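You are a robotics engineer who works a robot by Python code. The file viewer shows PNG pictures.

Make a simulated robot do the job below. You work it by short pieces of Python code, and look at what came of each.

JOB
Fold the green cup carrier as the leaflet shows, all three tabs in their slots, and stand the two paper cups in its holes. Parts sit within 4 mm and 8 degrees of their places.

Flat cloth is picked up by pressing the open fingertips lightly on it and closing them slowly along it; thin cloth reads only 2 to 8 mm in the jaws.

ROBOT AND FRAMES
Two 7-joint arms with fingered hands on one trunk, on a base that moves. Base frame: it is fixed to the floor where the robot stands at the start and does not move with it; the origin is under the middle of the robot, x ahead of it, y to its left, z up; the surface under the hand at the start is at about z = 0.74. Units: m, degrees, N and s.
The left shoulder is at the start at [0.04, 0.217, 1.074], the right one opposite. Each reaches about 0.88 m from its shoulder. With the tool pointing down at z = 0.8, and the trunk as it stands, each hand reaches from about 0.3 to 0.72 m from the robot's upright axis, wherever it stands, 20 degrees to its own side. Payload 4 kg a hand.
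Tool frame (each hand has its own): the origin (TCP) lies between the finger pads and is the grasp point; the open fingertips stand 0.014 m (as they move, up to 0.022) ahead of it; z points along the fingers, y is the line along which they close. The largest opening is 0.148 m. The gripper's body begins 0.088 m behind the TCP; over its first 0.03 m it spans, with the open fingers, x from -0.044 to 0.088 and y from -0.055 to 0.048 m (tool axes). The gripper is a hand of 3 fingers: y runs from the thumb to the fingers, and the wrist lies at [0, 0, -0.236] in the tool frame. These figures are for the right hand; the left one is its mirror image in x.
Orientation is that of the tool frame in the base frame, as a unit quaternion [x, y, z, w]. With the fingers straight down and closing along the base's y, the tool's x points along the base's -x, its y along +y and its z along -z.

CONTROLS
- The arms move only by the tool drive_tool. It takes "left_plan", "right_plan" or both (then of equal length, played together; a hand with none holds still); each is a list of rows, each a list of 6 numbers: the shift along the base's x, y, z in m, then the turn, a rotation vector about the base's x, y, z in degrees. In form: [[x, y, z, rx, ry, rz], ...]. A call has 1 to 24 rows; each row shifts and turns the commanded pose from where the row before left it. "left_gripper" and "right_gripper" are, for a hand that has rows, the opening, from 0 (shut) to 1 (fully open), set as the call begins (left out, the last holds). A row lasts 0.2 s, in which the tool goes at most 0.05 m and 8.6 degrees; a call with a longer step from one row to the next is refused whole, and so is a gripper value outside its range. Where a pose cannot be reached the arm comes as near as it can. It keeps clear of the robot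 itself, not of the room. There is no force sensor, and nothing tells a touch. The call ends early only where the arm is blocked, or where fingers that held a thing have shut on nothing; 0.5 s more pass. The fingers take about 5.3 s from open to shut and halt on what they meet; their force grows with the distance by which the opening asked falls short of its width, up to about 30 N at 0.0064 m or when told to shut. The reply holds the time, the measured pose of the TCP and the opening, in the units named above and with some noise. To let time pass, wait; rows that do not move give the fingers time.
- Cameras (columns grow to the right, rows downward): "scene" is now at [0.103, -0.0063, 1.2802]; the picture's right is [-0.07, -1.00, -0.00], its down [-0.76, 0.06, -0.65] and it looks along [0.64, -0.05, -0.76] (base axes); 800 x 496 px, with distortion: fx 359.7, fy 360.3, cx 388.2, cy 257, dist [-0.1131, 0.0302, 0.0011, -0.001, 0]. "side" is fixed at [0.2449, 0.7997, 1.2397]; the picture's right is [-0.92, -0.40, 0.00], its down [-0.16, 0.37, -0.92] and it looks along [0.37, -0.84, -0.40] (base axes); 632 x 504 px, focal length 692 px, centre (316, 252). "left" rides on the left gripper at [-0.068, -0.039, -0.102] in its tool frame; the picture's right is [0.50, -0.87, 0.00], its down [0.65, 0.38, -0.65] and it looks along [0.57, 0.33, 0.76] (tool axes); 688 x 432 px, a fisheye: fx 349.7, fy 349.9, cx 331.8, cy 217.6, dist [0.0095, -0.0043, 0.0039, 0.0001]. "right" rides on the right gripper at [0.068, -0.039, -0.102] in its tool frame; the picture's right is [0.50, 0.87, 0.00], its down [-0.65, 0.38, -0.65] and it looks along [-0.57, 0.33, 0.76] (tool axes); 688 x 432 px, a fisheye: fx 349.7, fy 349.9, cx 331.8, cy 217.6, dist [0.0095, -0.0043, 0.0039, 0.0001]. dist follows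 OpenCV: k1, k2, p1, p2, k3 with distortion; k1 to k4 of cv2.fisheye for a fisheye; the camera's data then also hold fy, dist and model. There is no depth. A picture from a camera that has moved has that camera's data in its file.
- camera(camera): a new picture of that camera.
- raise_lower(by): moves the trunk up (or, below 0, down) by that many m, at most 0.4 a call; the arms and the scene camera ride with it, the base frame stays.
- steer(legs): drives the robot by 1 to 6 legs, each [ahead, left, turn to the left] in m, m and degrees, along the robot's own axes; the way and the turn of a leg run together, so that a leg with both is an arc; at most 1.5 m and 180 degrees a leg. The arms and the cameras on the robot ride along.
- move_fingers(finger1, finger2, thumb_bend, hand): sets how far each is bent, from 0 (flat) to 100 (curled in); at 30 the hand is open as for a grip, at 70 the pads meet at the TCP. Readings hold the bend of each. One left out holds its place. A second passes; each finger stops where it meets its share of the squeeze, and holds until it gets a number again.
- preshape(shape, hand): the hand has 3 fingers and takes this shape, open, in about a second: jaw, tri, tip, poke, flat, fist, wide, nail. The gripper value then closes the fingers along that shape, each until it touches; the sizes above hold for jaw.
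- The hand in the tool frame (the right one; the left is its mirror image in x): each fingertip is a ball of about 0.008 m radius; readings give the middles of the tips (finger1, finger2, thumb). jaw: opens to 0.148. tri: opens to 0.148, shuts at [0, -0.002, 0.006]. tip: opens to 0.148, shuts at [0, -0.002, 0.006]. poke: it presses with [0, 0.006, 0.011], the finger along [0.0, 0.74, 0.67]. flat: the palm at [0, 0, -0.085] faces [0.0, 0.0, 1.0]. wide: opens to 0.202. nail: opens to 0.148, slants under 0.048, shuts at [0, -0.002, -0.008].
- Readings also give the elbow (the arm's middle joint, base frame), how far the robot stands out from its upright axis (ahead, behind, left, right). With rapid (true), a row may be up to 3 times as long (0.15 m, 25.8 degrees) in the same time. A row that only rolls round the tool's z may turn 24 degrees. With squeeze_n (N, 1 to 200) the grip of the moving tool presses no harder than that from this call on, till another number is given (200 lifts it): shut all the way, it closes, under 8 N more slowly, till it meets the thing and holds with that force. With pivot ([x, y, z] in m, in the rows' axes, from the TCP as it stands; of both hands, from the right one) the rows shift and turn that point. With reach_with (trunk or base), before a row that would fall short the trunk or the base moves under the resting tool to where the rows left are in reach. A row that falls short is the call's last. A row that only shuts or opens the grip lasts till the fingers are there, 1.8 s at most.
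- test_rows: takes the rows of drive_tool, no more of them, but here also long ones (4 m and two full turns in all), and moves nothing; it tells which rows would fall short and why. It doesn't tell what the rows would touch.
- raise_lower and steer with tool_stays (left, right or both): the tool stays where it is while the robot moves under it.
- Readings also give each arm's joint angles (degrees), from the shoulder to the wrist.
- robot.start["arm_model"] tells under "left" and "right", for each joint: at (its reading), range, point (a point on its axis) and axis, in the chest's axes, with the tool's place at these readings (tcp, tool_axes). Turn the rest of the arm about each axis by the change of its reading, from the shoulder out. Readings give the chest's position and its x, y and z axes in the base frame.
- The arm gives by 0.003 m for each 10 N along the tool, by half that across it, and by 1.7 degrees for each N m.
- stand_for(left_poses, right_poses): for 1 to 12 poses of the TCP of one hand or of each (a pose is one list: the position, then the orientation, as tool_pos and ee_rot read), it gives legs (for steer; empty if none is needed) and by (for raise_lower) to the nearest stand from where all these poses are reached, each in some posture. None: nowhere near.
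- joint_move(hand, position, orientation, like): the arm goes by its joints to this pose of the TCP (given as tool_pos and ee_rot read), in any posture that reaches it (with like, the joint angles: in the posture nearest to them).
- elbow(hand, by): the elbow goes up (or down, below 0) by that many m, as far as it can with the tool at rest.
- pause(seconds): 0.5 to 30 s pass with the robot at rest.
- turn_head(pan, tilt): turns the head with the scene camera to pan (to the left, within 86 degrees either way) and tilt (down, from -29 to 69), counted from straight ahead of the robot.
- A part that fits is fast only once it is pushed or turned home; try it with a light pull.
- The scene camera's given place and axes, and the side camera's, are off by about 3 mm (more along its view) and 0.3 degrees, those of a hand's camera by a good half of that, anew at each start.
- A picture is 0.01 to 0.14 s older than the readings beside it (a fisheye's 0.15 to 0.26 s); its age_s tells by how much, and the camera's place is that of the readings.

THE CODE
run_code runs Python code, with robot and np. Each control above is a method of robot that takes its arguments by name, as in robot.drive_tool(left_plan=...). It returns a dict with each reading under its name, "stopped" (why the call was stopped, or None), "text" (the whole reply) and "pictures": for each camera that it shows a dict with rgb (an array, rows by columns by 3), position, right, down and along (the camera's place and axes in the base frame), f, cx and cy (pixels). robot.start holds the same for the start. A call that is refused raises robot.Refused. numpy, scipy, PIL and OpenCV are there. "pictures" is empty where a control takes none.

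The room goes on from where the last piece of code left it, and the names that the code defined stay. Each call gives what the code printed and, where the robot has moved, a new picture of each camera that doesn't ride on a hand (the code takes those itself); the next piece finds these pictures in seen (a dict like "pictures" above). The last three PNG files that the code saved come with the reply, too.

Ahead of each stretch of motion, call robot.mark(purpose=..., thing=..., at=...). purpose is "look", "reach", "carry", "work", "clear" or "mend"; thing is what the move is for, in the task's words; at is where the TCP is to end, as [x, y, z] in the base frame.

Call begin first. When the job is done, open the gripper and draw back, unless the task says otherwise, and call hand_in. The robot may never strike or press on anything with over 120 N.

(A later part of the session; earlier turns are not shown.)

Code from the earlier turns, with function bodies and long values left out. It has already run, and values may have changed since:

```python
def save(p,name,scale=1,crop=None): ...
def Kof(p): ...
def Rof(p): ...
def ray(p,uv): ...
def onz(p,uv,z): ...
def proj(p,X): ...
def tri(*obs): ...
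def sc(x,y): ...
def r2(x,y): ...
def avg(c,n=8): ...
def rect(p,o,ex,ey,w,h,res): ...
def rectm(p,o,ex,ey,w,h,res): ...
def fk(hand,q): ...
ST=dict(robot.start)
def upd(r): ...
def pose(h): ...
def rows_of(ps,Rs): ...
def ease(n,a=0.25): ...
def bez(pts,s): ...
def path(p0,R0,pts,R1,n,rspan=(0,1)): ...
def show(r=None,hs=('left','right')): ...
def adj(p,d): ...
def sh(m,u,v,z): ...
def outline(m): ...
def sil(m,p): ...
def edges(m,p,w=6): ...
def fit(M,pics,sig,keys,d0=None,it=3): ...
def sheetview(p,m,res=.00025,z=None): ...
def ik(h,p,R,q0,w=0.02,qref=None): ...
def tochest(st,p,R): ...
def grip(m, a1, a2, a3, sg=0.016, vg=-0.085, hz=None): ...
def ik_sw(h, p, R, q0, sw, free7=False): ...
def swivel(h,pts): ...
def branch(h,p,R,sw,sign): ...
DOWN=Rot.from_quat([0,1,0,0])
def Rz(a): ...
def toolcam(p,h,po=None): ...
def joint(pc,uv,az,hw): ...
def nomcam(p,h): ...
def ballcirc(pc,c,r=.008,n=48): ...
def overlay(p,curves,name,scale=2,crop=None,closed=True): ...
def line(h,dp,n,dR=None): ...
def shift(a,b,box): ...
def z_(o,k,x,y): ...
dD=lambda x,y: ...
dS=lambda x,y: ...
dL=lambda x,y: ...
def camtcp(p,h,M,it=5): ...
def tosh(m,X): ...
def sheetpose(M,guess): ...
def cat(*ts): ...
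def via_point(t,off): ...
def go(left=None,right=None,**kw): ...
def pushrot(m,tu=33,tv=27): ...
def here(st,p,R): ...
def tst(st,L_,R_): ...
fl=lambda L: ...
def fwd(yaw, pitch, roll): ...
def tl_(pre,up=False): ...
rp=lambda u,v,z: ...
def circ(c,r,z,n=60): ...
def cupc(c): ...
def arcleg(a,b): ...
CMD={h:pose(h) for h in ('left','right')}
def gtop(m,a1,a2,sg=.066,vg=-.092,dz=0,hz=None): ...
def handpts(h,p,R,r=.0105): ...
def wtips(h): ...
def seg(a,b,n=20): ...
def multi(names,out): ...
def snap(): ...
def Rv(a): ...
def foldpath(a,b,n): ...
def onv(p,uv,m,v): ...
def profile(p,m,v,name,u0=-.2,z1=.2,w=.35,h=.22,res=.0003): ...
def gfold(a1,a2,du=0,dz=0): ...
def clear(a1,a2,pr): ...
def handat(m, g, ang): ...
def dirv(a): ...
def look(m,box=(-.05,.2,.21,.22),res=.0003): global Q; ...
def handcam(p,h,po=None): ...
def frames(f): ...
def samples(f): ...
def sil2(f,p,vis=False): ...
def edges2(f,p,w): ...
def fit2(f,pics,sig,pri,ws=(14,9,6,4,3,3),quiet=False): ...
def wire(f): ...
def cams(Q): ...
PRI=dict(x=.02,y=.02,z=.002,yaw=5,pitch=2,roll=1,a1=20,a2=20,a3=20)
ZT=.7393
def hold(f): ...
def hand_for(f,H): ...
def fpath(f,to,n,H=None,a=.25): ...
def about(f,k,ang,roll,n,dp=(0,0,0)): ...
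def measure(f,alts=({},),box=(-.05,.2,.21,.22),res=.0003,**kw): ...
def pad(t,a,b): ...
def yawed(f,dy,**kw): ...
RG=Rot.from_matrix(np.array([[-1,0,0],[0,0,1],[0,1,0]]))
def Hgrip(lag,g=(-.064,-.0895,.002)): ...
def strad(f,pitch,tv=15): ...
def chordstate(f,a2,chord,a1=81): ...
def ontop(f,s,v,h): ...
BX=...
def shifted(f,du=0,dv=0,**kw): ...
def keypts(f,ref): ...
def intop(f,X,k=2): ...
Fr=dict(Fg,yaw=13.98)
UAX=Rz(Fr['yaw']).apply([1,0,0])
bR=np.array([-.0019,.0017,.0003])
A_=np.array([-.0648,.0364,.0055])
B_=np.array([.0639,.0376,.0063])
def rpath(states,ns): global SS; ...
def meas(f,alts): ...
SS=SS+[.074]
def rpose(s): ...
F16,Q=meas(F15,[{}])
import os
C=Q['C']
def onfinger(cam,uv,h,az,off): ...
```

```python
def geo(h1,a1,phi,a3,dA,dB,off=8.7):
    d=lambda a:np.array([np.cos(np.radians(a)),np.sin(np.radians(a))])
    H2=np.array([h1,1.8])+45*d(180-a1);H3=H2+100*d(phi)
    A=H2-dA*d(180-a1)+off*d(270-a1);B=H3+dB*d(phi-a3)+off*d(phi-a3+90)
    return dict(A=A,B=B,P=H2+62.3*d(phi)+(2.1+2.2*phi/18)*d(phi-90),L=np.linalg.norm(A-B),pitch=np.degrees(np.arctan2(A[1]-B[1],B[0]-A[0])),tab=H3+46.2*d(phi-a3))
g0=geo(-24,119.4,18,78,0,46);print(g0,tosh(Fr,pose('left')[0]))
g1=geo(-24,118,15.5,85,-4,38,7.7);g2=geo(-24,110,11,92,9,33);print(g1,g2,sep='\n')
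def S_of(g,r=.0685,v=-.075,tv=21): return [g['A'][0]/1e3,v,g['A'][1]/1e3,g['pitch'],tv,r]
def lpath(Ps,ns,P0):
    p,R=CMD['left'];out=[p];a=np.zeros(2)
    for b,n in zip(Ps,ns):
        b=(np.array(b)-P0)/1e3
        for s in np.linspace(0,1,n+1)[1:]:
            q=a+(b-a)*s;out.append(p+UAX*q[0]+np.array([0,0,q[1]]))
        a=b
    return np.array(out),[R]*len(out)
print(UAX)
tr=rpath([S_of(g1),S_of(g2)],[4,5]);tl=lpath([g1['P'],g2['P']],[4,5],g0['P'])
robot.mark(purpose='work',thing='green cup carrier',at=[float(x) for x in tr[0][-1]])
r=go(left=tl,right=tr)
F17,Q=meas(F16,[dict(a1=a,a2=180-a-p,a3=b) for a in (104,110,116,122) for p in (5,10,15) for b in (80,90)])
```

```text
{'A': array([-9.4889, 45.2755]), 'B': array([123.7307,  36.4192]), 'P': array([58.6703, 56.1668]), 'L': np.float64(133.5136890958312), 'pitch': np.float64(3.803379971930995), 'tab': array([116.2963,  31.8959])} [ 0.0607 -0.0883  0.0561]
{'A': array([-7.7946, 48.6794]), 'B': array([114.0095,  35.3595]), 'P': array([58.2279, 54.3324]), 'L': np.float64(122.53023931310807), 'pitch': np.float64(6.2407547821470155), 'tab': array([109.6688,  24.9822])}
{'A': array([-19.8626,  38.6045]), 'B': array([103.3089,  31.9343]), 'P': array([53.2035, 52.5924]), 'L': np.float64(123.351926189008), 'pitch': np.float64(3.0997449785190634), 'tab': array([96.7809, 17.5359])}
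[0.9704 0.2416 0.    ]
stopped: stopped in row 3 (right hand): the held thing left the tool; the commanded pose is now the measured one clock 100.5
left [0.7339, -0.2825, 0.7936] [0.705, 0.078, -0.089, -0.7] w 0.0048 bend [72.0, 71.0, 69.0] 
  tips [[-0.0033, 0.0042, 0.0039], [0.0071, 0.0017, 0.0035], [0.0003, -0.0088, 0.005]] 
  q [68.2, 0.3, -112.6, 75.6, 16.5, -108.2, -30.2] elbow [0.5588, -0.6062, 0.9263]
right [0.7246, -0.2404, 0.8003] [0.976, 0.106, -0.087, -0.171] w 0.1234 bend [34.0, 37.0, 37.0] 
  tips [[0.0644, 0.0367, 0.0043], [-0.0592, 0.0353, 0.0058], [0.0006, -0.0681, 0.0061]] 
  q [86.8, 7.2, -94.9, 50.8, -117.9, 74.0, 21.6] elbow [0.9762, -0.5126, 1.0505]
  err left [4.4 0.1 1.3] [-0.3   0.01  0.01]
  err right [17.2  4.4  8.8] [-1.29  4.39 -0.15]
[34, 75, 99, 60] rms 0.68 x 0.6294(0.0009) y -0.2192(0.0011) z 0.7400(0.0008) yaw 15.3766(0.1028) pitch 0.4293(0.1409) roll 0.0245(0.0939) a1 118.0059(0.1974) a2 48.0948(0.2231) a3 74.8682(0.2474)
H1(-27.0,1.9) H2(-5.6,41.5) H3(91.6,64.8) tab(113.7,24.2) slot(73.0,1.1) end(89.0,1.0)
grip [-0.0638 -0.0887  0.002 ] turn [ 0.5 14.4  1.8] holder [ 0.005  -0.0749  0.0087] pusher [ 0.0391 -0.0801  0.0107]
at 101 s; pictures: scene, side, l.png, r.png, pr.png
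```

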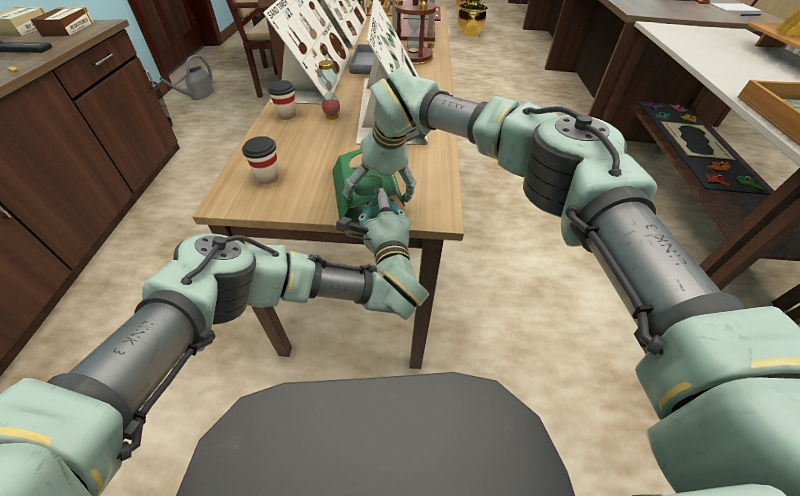

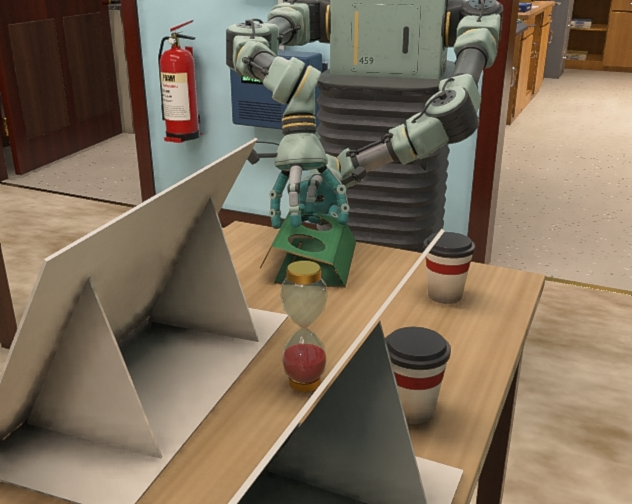

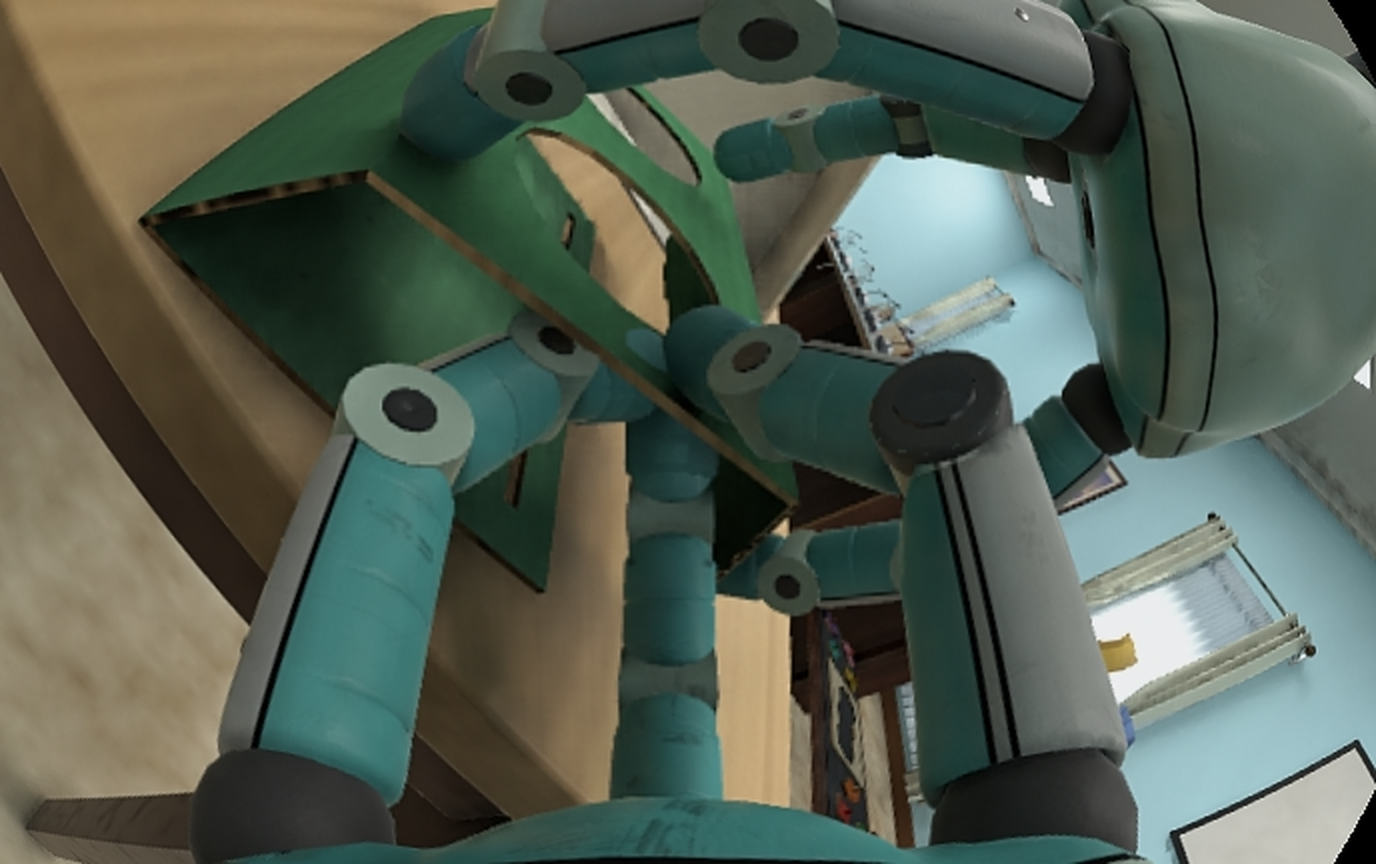

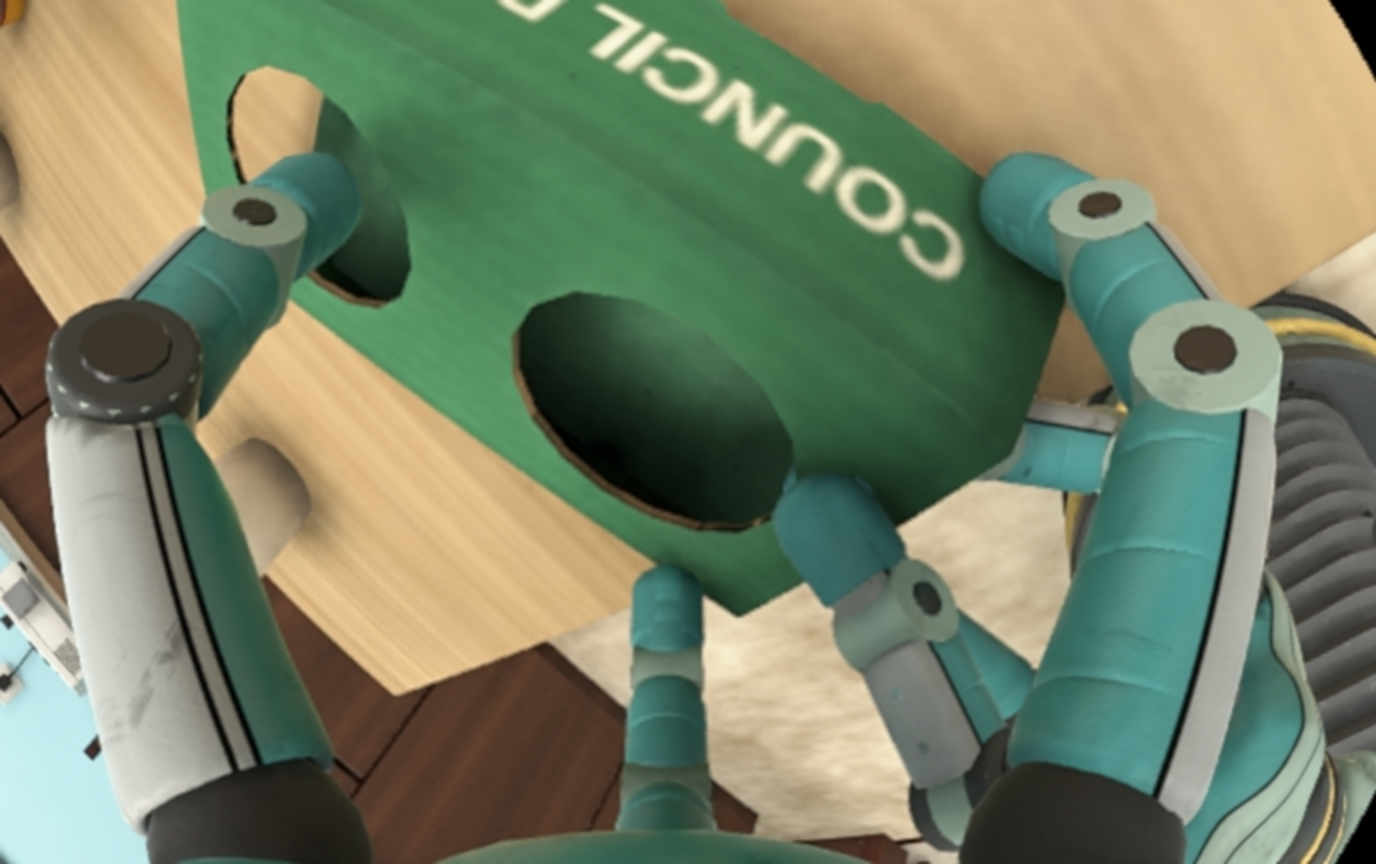

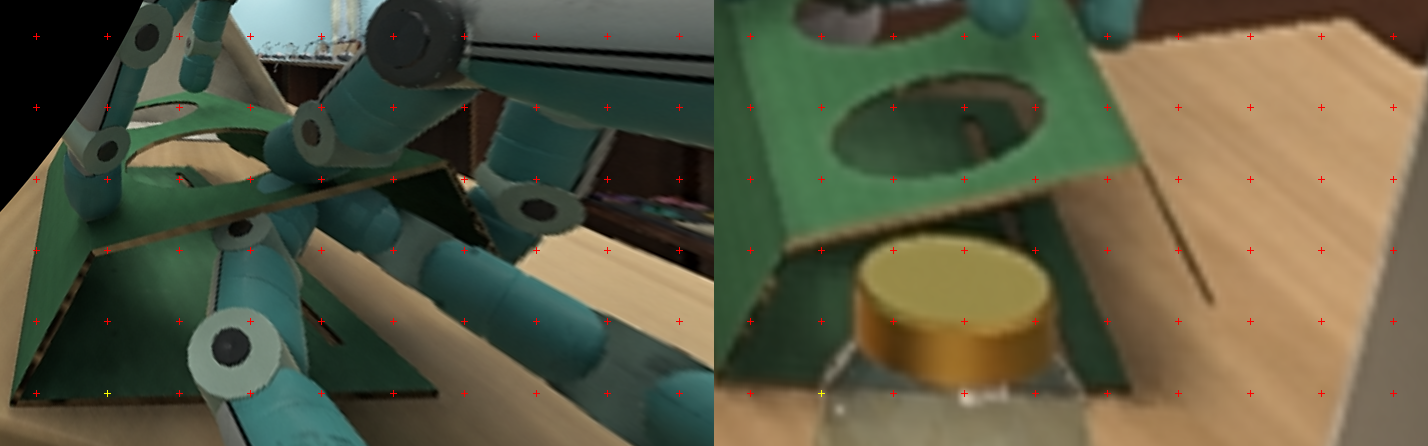

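```python
import linecache
ks=[k for k in linecache.cache if not k.endswith('.py')]
print(len(ks),ks[:3],go.__code__.co_filename)
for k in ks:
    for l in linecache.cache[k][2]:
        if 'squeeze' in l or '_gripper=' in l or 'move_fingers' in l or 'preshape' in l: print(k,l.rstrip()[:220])
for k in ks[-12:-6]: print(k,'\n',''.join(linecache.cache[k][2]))
for n in ['F10','F11','F12','F13','F14','F15','F17']:
    if n in globals(): print(n,{k:round(float(globals()[n][k]),1) for k in ('a1','a2','a3','pitch','yaw')})
print(tosh(Fr,wtips('right'))*1e3)
```

```text
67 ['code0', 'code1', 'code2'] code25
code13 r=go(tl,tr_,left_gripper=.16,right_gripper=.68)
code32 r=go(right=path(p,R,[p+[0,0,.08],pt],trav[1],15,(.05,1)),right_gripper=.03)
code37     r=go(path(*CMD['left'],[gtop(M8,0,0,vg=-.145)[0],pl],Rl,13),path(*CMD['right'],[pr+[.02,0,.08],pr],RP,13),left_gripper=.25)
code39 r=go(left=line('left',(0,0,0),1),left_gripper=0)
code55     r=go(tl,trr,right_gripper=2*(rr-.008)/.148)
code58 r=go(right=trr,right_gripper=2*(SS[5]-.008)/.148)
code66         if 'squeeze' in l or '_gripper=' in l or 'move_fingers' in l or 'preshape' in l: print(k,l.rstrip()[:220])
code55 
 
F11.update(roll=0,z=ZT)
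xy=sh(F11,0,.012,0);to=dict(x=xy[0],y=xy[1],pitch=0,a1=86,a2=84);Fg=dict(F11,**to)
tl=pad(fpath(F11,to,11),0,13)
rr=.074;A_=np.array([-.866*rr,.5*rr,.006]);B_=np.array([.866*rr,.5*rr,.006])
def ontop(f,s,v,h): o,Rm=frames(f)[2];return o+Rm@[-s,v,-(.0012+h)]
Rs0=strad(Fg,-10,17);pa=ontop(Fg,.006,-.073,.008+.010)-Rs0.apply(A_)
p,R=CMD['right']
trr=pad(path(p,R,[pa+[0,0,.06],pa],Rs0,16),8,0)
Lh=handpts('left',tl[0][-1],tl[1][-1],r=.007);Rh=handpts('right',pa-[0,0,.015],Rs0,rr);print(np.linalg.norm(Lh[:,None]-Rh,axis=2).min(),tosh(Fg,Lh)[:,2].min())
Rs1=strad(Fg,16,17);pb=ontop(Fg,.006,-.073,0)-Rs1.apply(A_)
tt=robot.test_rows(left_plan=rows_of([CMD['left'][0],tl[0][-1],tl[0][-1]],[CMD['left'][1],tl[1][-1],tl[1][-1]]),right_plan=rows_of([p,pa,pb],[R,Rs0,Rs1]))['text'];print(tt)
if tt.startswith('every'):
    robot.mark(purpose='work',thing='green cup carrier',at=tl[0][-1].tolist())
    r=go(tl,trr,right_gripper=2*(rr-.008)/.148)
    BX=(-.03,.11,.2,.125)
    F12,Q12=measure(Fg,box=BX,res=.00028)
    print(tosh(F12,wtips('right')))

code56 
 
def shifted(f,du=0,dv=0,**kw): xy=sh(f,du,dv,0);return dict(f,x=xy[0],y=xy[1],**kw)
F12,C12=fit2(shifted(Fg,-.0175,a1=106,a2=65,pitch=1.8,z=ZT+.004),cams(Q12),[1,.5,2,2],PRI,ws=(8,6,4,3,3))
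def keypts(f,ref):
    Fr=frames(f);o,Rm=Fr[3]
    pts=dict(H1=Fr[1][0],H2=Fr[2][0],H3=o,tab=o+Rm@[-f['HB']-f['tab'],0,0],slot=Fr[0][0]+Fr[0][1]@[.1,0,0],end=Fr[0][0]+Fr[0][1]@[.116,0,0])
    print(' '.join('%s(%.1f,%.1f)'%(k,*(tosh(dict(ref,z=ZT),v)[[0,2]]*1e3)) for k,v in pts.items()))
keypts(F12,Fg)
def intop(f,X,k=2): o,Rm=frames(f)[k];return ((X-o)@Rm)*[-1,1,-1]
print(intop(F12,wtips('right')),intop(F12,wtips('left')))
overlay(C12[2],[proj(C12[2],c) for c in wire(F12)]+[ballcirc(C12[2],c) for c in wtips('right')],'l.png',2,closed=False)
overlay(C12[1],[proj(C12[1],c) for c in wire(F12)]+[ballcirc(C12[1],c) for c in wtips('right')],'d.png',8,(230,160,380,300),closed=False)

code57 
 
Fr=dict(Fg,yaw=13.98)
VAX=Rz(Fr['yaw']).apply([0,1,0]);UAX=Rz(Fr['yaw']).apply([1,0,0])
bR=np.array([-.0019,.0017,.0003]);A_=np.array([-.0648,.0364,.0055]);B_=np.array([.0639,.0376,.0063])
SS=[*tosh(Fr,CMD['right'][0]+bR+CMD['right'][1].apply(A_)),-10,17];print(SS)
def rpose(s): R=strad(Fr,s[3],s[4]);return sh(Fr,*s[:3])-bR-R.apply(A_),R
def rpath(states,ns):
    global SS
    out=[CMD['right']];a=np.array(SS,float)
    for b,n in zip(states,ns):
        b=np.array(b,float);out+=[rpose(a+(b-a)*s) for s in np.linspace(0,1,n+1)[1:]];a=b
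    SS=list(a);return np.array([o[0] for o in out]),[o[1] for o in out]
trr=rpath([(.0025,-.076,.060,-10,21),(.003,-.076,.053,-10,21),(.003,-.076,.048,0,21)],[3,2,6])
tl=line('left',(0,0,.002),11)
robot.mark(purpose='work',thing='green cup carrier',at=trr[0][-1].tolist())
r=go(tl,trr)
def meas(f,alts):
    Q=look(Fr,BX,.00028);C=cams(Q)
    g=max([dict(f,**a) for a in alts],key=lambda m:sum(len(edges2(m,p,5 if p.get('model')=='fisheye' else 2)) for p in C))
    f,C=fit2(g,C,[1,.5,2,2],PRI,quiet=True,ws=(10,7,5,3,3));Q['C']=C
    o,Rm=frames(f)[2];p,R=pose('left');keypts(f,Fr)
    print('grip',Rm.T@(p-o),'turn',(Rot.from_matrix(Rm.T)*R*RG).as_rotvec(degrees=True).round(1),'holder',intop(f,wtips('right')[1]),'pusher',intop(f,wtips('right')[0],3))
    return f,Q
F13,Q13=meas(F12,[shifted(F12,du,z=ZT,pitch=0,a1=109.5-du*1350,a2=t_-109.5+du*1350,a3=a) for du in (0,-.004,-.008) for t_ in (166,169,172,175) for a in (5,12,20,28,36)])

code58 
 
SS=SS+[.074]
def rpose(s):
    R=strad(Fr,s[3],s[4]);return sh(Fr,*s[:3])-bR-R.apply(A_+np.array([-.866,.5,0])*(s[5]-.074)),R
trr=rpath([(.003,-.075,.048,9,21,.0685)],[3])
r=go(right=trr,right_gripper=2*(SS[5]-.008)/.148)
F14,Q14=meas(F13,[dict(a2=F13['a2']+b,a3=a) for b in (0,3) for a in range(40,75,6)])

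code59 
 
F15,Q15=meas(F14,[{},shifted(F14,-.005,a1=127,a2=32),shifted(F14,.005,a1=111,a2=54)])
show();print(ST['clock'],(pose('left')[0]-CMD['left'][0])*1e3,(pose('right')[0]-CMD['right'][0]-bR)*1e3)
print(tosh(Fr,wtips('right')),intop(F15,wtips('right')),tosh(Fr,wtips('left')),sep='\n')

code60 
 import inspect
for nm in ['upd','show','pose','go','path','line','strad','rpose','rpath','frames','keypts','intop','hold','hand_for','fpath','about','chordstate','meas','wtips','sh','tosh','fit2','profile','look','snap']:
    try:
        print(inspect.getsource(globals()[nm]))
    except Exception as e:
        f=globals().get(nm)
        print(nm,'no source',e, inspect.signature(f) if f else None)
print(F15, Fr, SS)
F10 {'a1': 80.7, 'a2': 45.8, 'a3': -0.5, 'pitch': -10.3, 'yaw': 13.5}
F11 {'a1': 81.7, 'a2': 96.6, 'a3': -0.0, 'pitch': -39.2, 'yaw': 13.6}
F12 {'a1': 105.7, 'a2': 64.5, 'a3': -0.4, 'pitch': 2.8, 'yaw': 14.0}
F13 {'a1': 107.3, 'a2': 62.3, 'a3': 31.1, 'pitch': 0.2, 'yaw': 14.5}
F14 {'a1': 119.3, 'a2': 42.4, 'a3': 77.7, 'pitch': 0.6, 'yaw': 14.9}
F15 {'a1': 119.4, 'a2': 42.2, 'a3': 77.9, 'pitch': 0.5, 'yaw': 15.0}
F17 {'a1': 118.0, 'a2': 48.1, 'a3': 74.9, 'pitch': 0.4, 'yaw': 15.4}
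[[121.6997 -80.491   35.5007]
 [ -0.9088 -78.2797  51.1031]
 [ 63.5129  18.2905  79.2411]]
at 101 s; pictures: none, as the robot has not moved
```

```python
def resync():
    global SS
    p,R=pose('right');CMD['right']=(p-bR,R);CMD['left']=(pose('left')[0],CMD['left'][1])
    e=(Rz(-Fr['yaw'])*R*(Rz(180)*DOWN).inv()).as_euler('xyz',degrees=True)
    SS=[*tosh(Fr,p+R.apply(A_+np.array([-.866,.5,0])*(SS[5]-.074))),e[1],e[0],SS[5]];print('SS',np.round(SS,4),e[2])
resync()
P0=tosh(Fr,pose('left')[0])[[0,2]]*1e3;print(P0)
g0=geo(-27,118,13.5,75,0,39);P0=np.array([g0['P'][0],P0[1]])
g1=geo(-26,117,13,80,-4,38,8.2);g2=geo(-24,109,11,88,10,35);g3=geo(-22,100,9,88,21,33)
for g in (g0,g1,g2,g3): print(g)
tr=rpath([S_of(g,v=-.078) for g in (g1,g2,g3)],[3,4,4]);tl=lpath([g['P'] for g in (g1,g2,g3)],[3,4,4],P0)
r=go(left=tl,right=tr)
F18,Q=meas(F17,[shifted(F17,du,a1=a,a2=180-a-p,a3=b) for du in (0,.005) for a in (94,100,106,112,118) for p in (5,9,13) for b in (70,80,90)])
```

```text
SS [-0.0016 -0.0768  0.0521  7.6713 20.8055  0.0685] -0.1728423551793661
[59.1058 54.3   ]
{'A': array([-13.5554,  45.617 ]), 'B': array([117.6181,  34.7546]), 'P': array([55.5803, 52.4299]), 'L': np.float64(131.62252688429447), 'pitch': np.float64(4.7338501799148185), 'tab': array([113.4079,  24.2758])}
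{'A': array([-11.0607,  49.182 ]), 'B': array([114.2625,  32.6152]), 'P': array([55.9626, 52.3154]), 'L': np.float64(126.41348645122116), 'pitch': np.float64(7.530429518884897), 'tab': array([109.9184,  21.8631])}
{'A': array([-20.8311,  37.7256]), 'B': array([105.1636,  31.2834]), 'P': array([52.4632, 52.8546]), 'L': np.float64(126.15930943016818), 'pitch': np.float64(2.92704139810036), 'tab': array([99.206 , 18.4133])}
{'A': array([-26.4003,  26.9461]), 'B': array([99.4199, 31.0261]), 'P': array([47.8477, 52.7016]), 'L': np.float64(125.88626115165782), 'pitch': np.float64(-1.857298608087553), 'tab': array([93.3984, 16.4086])}
stopped: None clock 104.2
left [0.7209, -0.2833, 0.7858] [0.707, 0.084, -0.091, -0.697] w 0.0048 bend [71.0, 71.0, 69.0] 
  tips [[-0.0043, 0.0055, 0.0042], [0.0062, 0.0023, 0.0035], [-0.0009, -0.0078, 0.0045]] 
  q [67.7, 1.9, -112.7, 76.4, 16.1, -108.1, -29.5] elbow [0.5483, -0.6045, 0.9252]
right [0.7038, -0.2449, 0.7919] [0.976, 0.125, -0.013, -0.177] w 0.1178 bend [38.0, 40.0, 38.0] 
  tips [[0.0576, 0.0352, 0.0059], [-0.0538, 0.0318, 0.0068], [0.0006, -0.0681, 0.0061]] 
  q [87.8, -1.4, -100.3, 42.8, -120.9, 78.3, 20.0] elbow [0.9211, -0.5197, 1.0562]
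  err left [-5.5  1.1 -6.2] [-0.36 -0.37  0.66]
  err right [3.4 4.8 6.8] [-0.75  0.61  0.41]
[40, 68, 96, 62] rms 0.86 x 0.6013(0.0009) y -0.2222(0.0011) z 0.7394(0.0008) yaw 13.9587(0.1182) pitch -0.0026(0.1502) roll -0.2811(0.0982) a1 151.8904(0.1783) a2 6.2089(0.2411) a3 83.1054(0.2524)
H1(-55.0,1.3) H2(-15.3,22.5) H3(77.5,59.8) tab(99.7,19.3) slot(45.0,1.3) end(61.0,1.3)
grip [-0.066  -0.0884  0.0011] turn [ 0.4 22.6 -0.3] holder [ 0.0052 -0.0748  0.0101] pusher [ 0.0308 -0.0774  0.0056]
at 105 s; pictures: scene, side, l.png, r.png, pr.png
```

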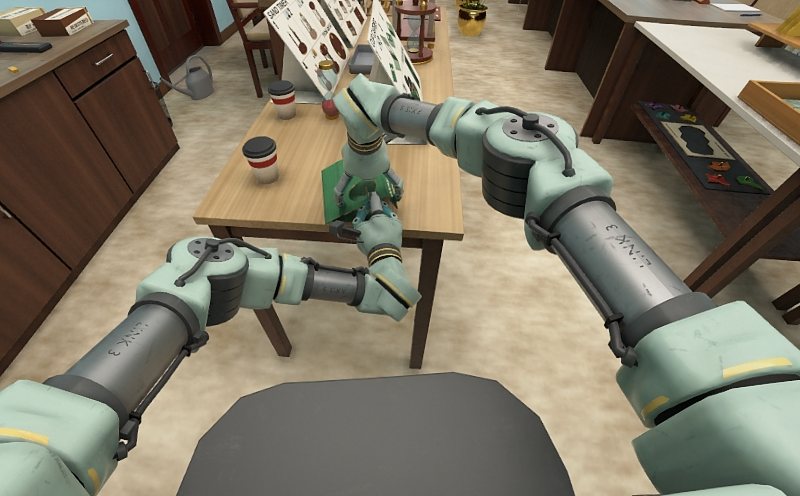

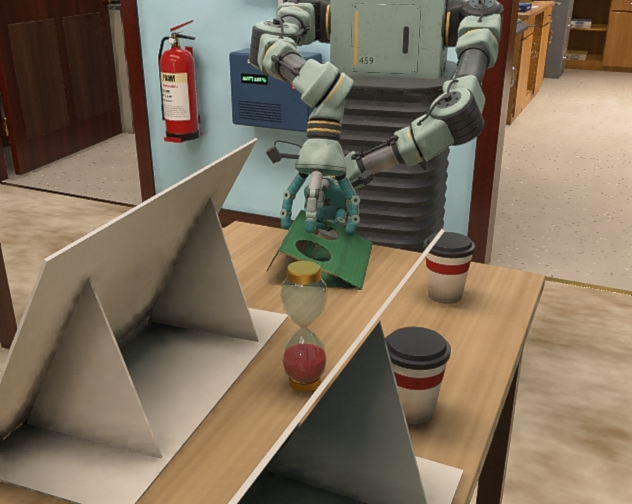

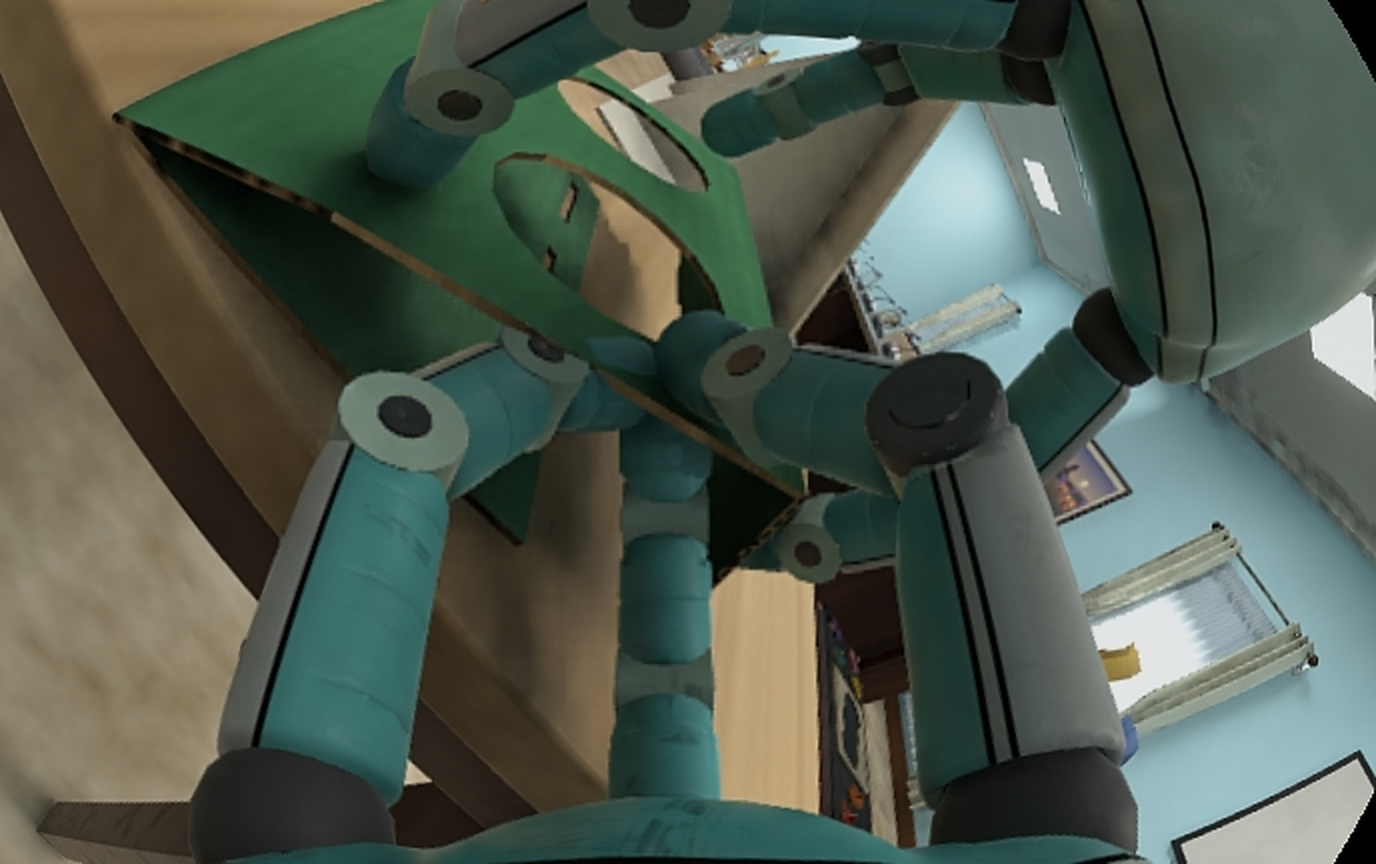

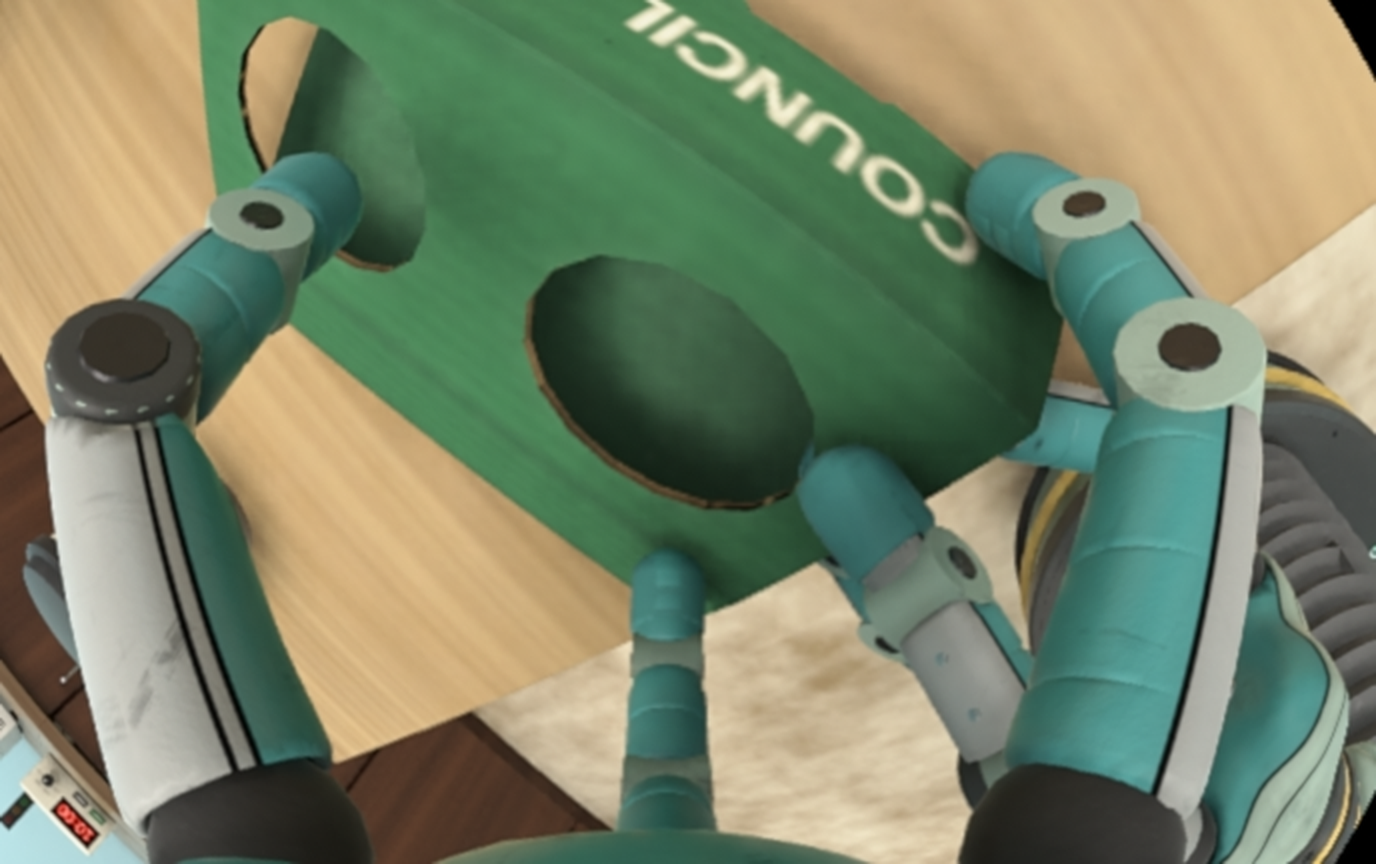

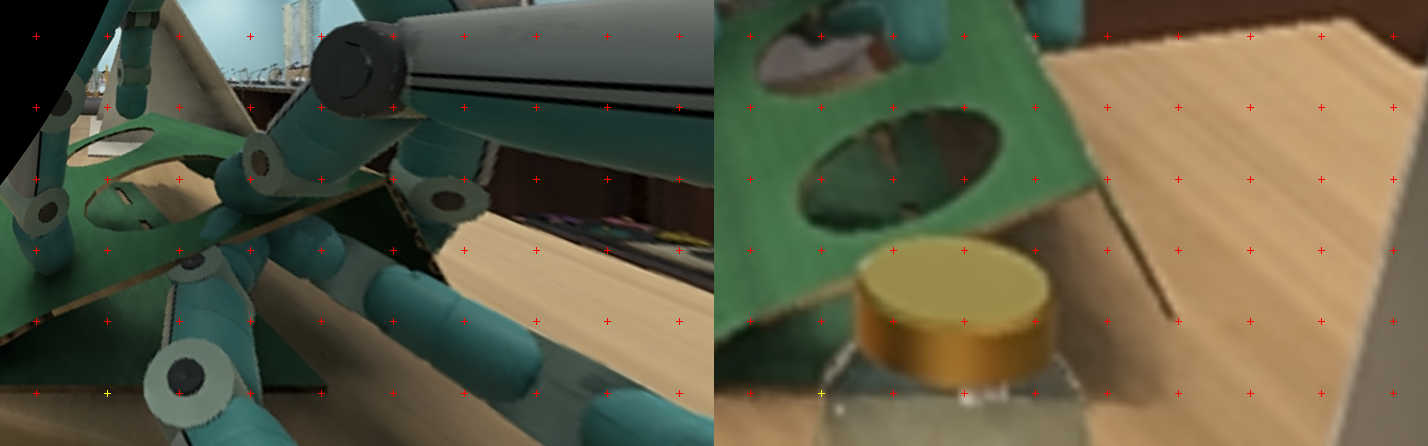

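```python
tr=line('right',UAX*.008+[0,0,.034],7)
robot.mark(purpose='mend',thing='green cup carrier',at=[float(x) for x in tr[0][-1]])
r=go(right=tr,right_gripper=1.0)
def frompinch(f,phi,a2,a3,a1=None):
    # state consistent with the present left TCP
    o,Rm=frames(f)[2];g=GRIP;m=dict(f,a2=a2,a3=a3,roll=0,pitch=0,z=ZT,a1=180-phi-a2)
    o,Rm=frames(m)[2];d=pose('left')[0]-(o+Rm@g);m['x']+=d[0];m['y']+=d[1];m['z']+=d[2]
    if d[2]<-.003: return None
    pt=np.degrees(np.arcsin(np.clip(d[2]/.116,0,1)));m['pitch']=pt;m['a1']-=pt
    return m
GRIP=np.array([-.065,-.0884,.002])
al=[m for m in (frompinch(F18,p,a,b) for p in range(-2,24,3) for a in range(5,56,6) for b in (45,55,65,75)) if m]
print(len(al))
F19,Q=meas(F18,al)
```

```text
stopped: None clock 107.4
right [0.7037, -0.2445, 0.8167] [0.975, 0.122, -0.007, -0.184] w 0.1478 bend [30.0, 30.0, 30.0] 
  tips [[0.0712, 0.0407, 0.0059], [-0.0717, 0.0412, 0.007], [0.0003, -0.0821, 0.006]] 
  q [90.6, -0.7, -100.9, 45.5, -120.9, 80.4, 21.1] elbow [0.9233, -0.5186, 1.0726]
  err right [-4.4  3.2 -2.4] [ 0.13  0.1  -0.05]
280
[40, 71, 108, 53] rms 0.69 x 0.6178(0.0009) y -0.2193(0.0011) z 0.7401(0.0008) yaw 14.2294(0.1016) pitch 0.2883(0.1514) roll -0.0665(0.0950) a1 127.0744(0.1870) a2 38.7656(0.2245) a3 54.4049(0.3590)
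H1(-38.3,2.0) H2(-11.0,37.7) H3(86.1,61.7) tab(121.2,31.7) slot(61.7,1.5) end(77.7,1.4)
grip [-0.0641 -0.0895  0.0001] turn [ 0.3 15.1  0.6] holder [-0.017  -0.0811  0.0206] pusher [ 0.02   -0.0818  0.014 ]
at 107 s; pictures: scene, side, l.png, r.png, pr.png
```

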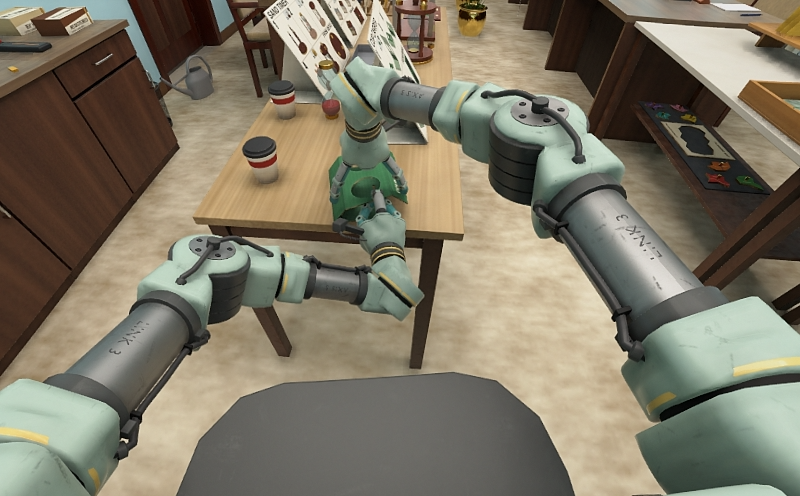

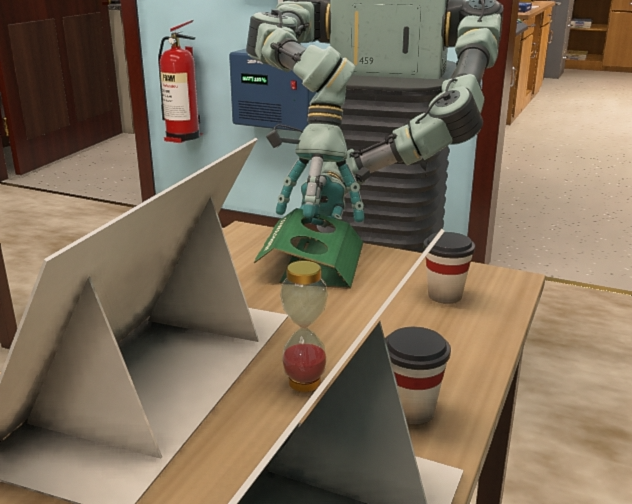

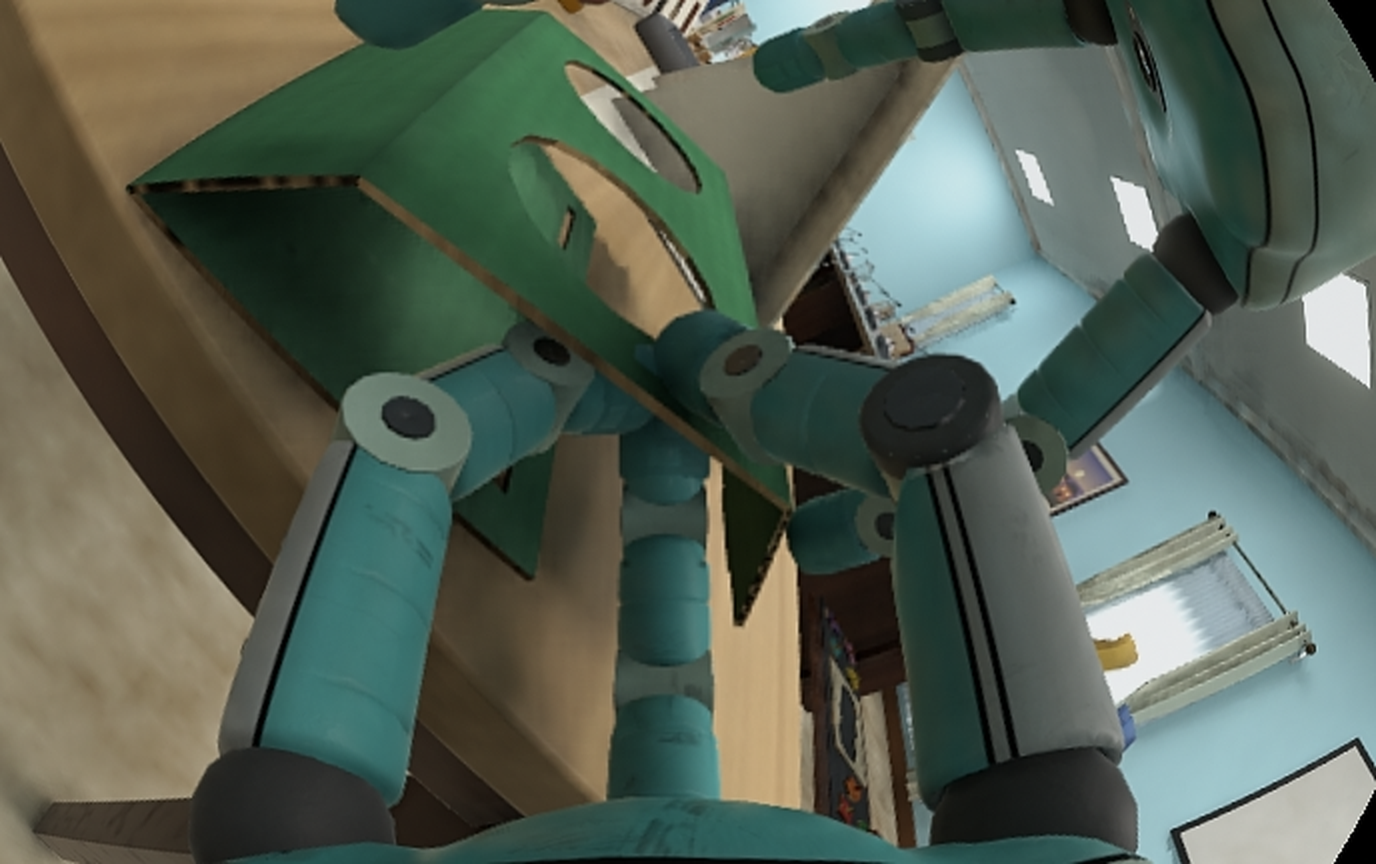

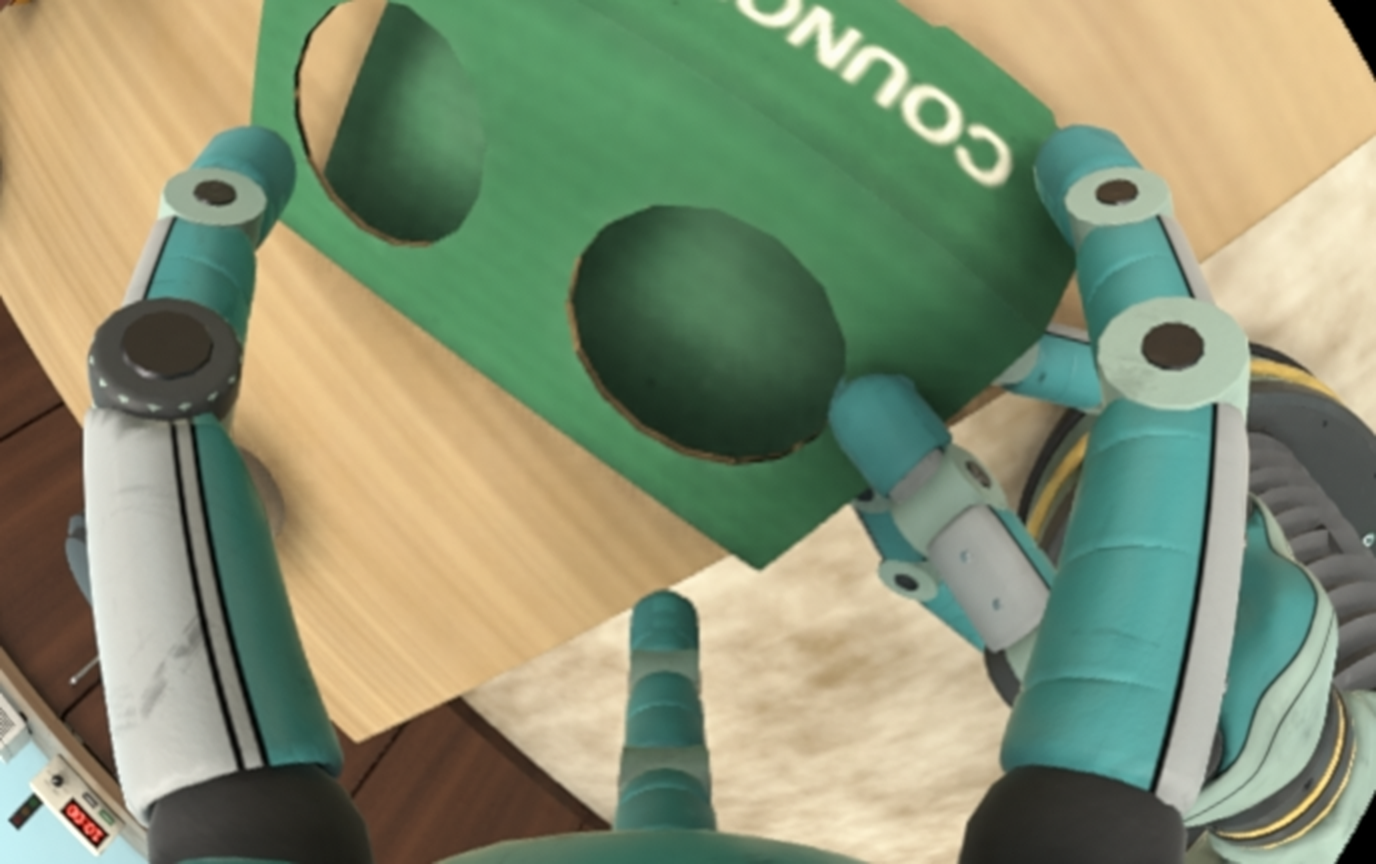

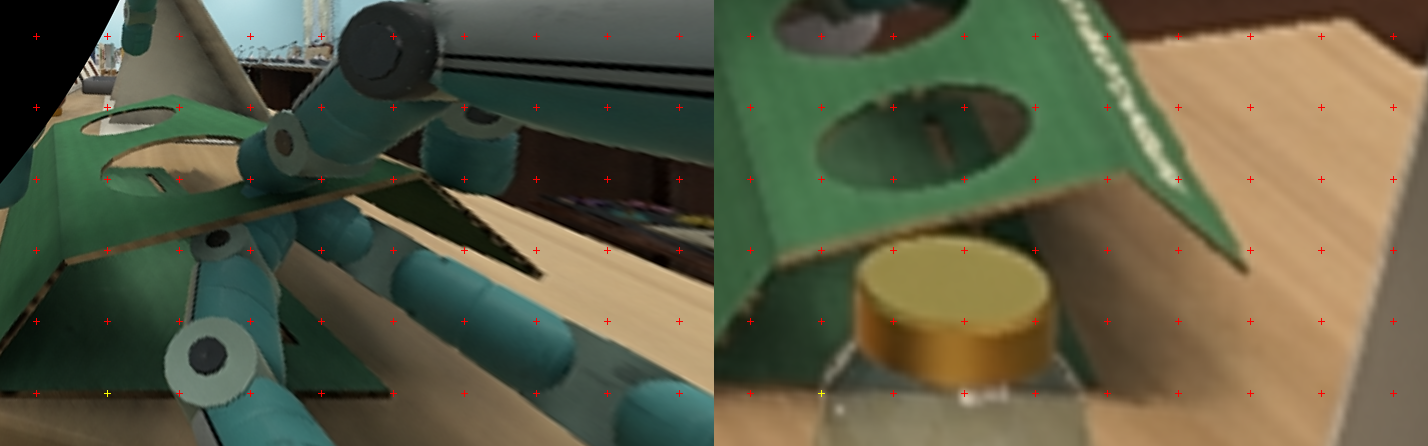

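```python
SS[5]=.082;A_=np.array([-.0645,.037,.006]);resync()
print(tosh(Fr,wtips('right'))*1e3)
tl=pad(line('left',(0,0,-.002),5,Rv(10)),0,4)
Sg=[-.041,-.079,.019,-17,21,.082];pg,Rg=rpose(Sg);p,R=CMD['right']
# holder path: out first, then down
ss=ease(9);S0=np.array(SS);tr=[CMD['right']]
for s in ss[1:]:
    x=S0+(np.array(Sg)-S0)*s;tr.append(rpose(x));print((x[:3]*1e3).round(1),x[3].round(1),(tosh(Fr,tr[-1][0]+bR+tr[-1][1].apply([.071,.041,.006]))*1e3).round(1))
tr=(np.array([t[0] for t in tr]),[t[1] for t in tr])
Lh=handpts('left',tl[0][-1],tl[1][-1],r=.008);Rh=handpts('right',pg,Rg,.075);print(np.linalg.norm(Lh[:,None]-Rh,axis=2).min())
print(robot.test_rows(left_plan=rows_of(*tl),right_plan=rows_of(*tr))['text'])
print(Rv(10).apply(UAX))
```

```text
SS [-0.0318 -0.0825  0.0548 -1.7916 21.1552  0.082 ] -0.05009392943981385
[[110.7456 -82.346   59.4451]
 [-32.0468 -82.2905  53.7717]
 [ 38.5978  32.2772 101.4315]]
[-32.1 -82.4  53.6] -2.3 [110.2 -82.4  59.3]
[-33.  -82.   50.1] -3.8 [109.1 -82.   59.5]
[-34.4 -81.5  44.8] -6.0 [107.3 -81.5  59.8]
[-35.7 -81.   39.5] -8.3 [105.2 -81.   60. ]
[-37.1 -80.5  34.3] -10.5 [103.  -80.5  60.3]
[-38.4 -80.   29. ] -12.8 [100.5 -80.   60.4]
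[-39.8 -79.5  23.7] -15.0 [ 97.8 -79.5  60.6]
[-40.7 -79.1  20.2] -16.5 [ 95.9 -79.1  60.6]
[-41. -79.  19.] -17.0 [ 95.2 -79.   60.6]
0.03577254273418971
every row is in reach
left fingertips at the last pose, as now bent (base frame): [[0.722, -0.281, 0.783], [0.731, -0.278, 0.784], [0.726, -0.278, 0.797]]
right fingertips at the last pose, as now bent (base frame): [[0.767, -0.262, 0.801], [0.635, -0.295, 0.759], [0.66, -0.17, 0.822]]
[ 0.9556  0.2379 -0.1736]
at 107 s; pictures: scene, side
```

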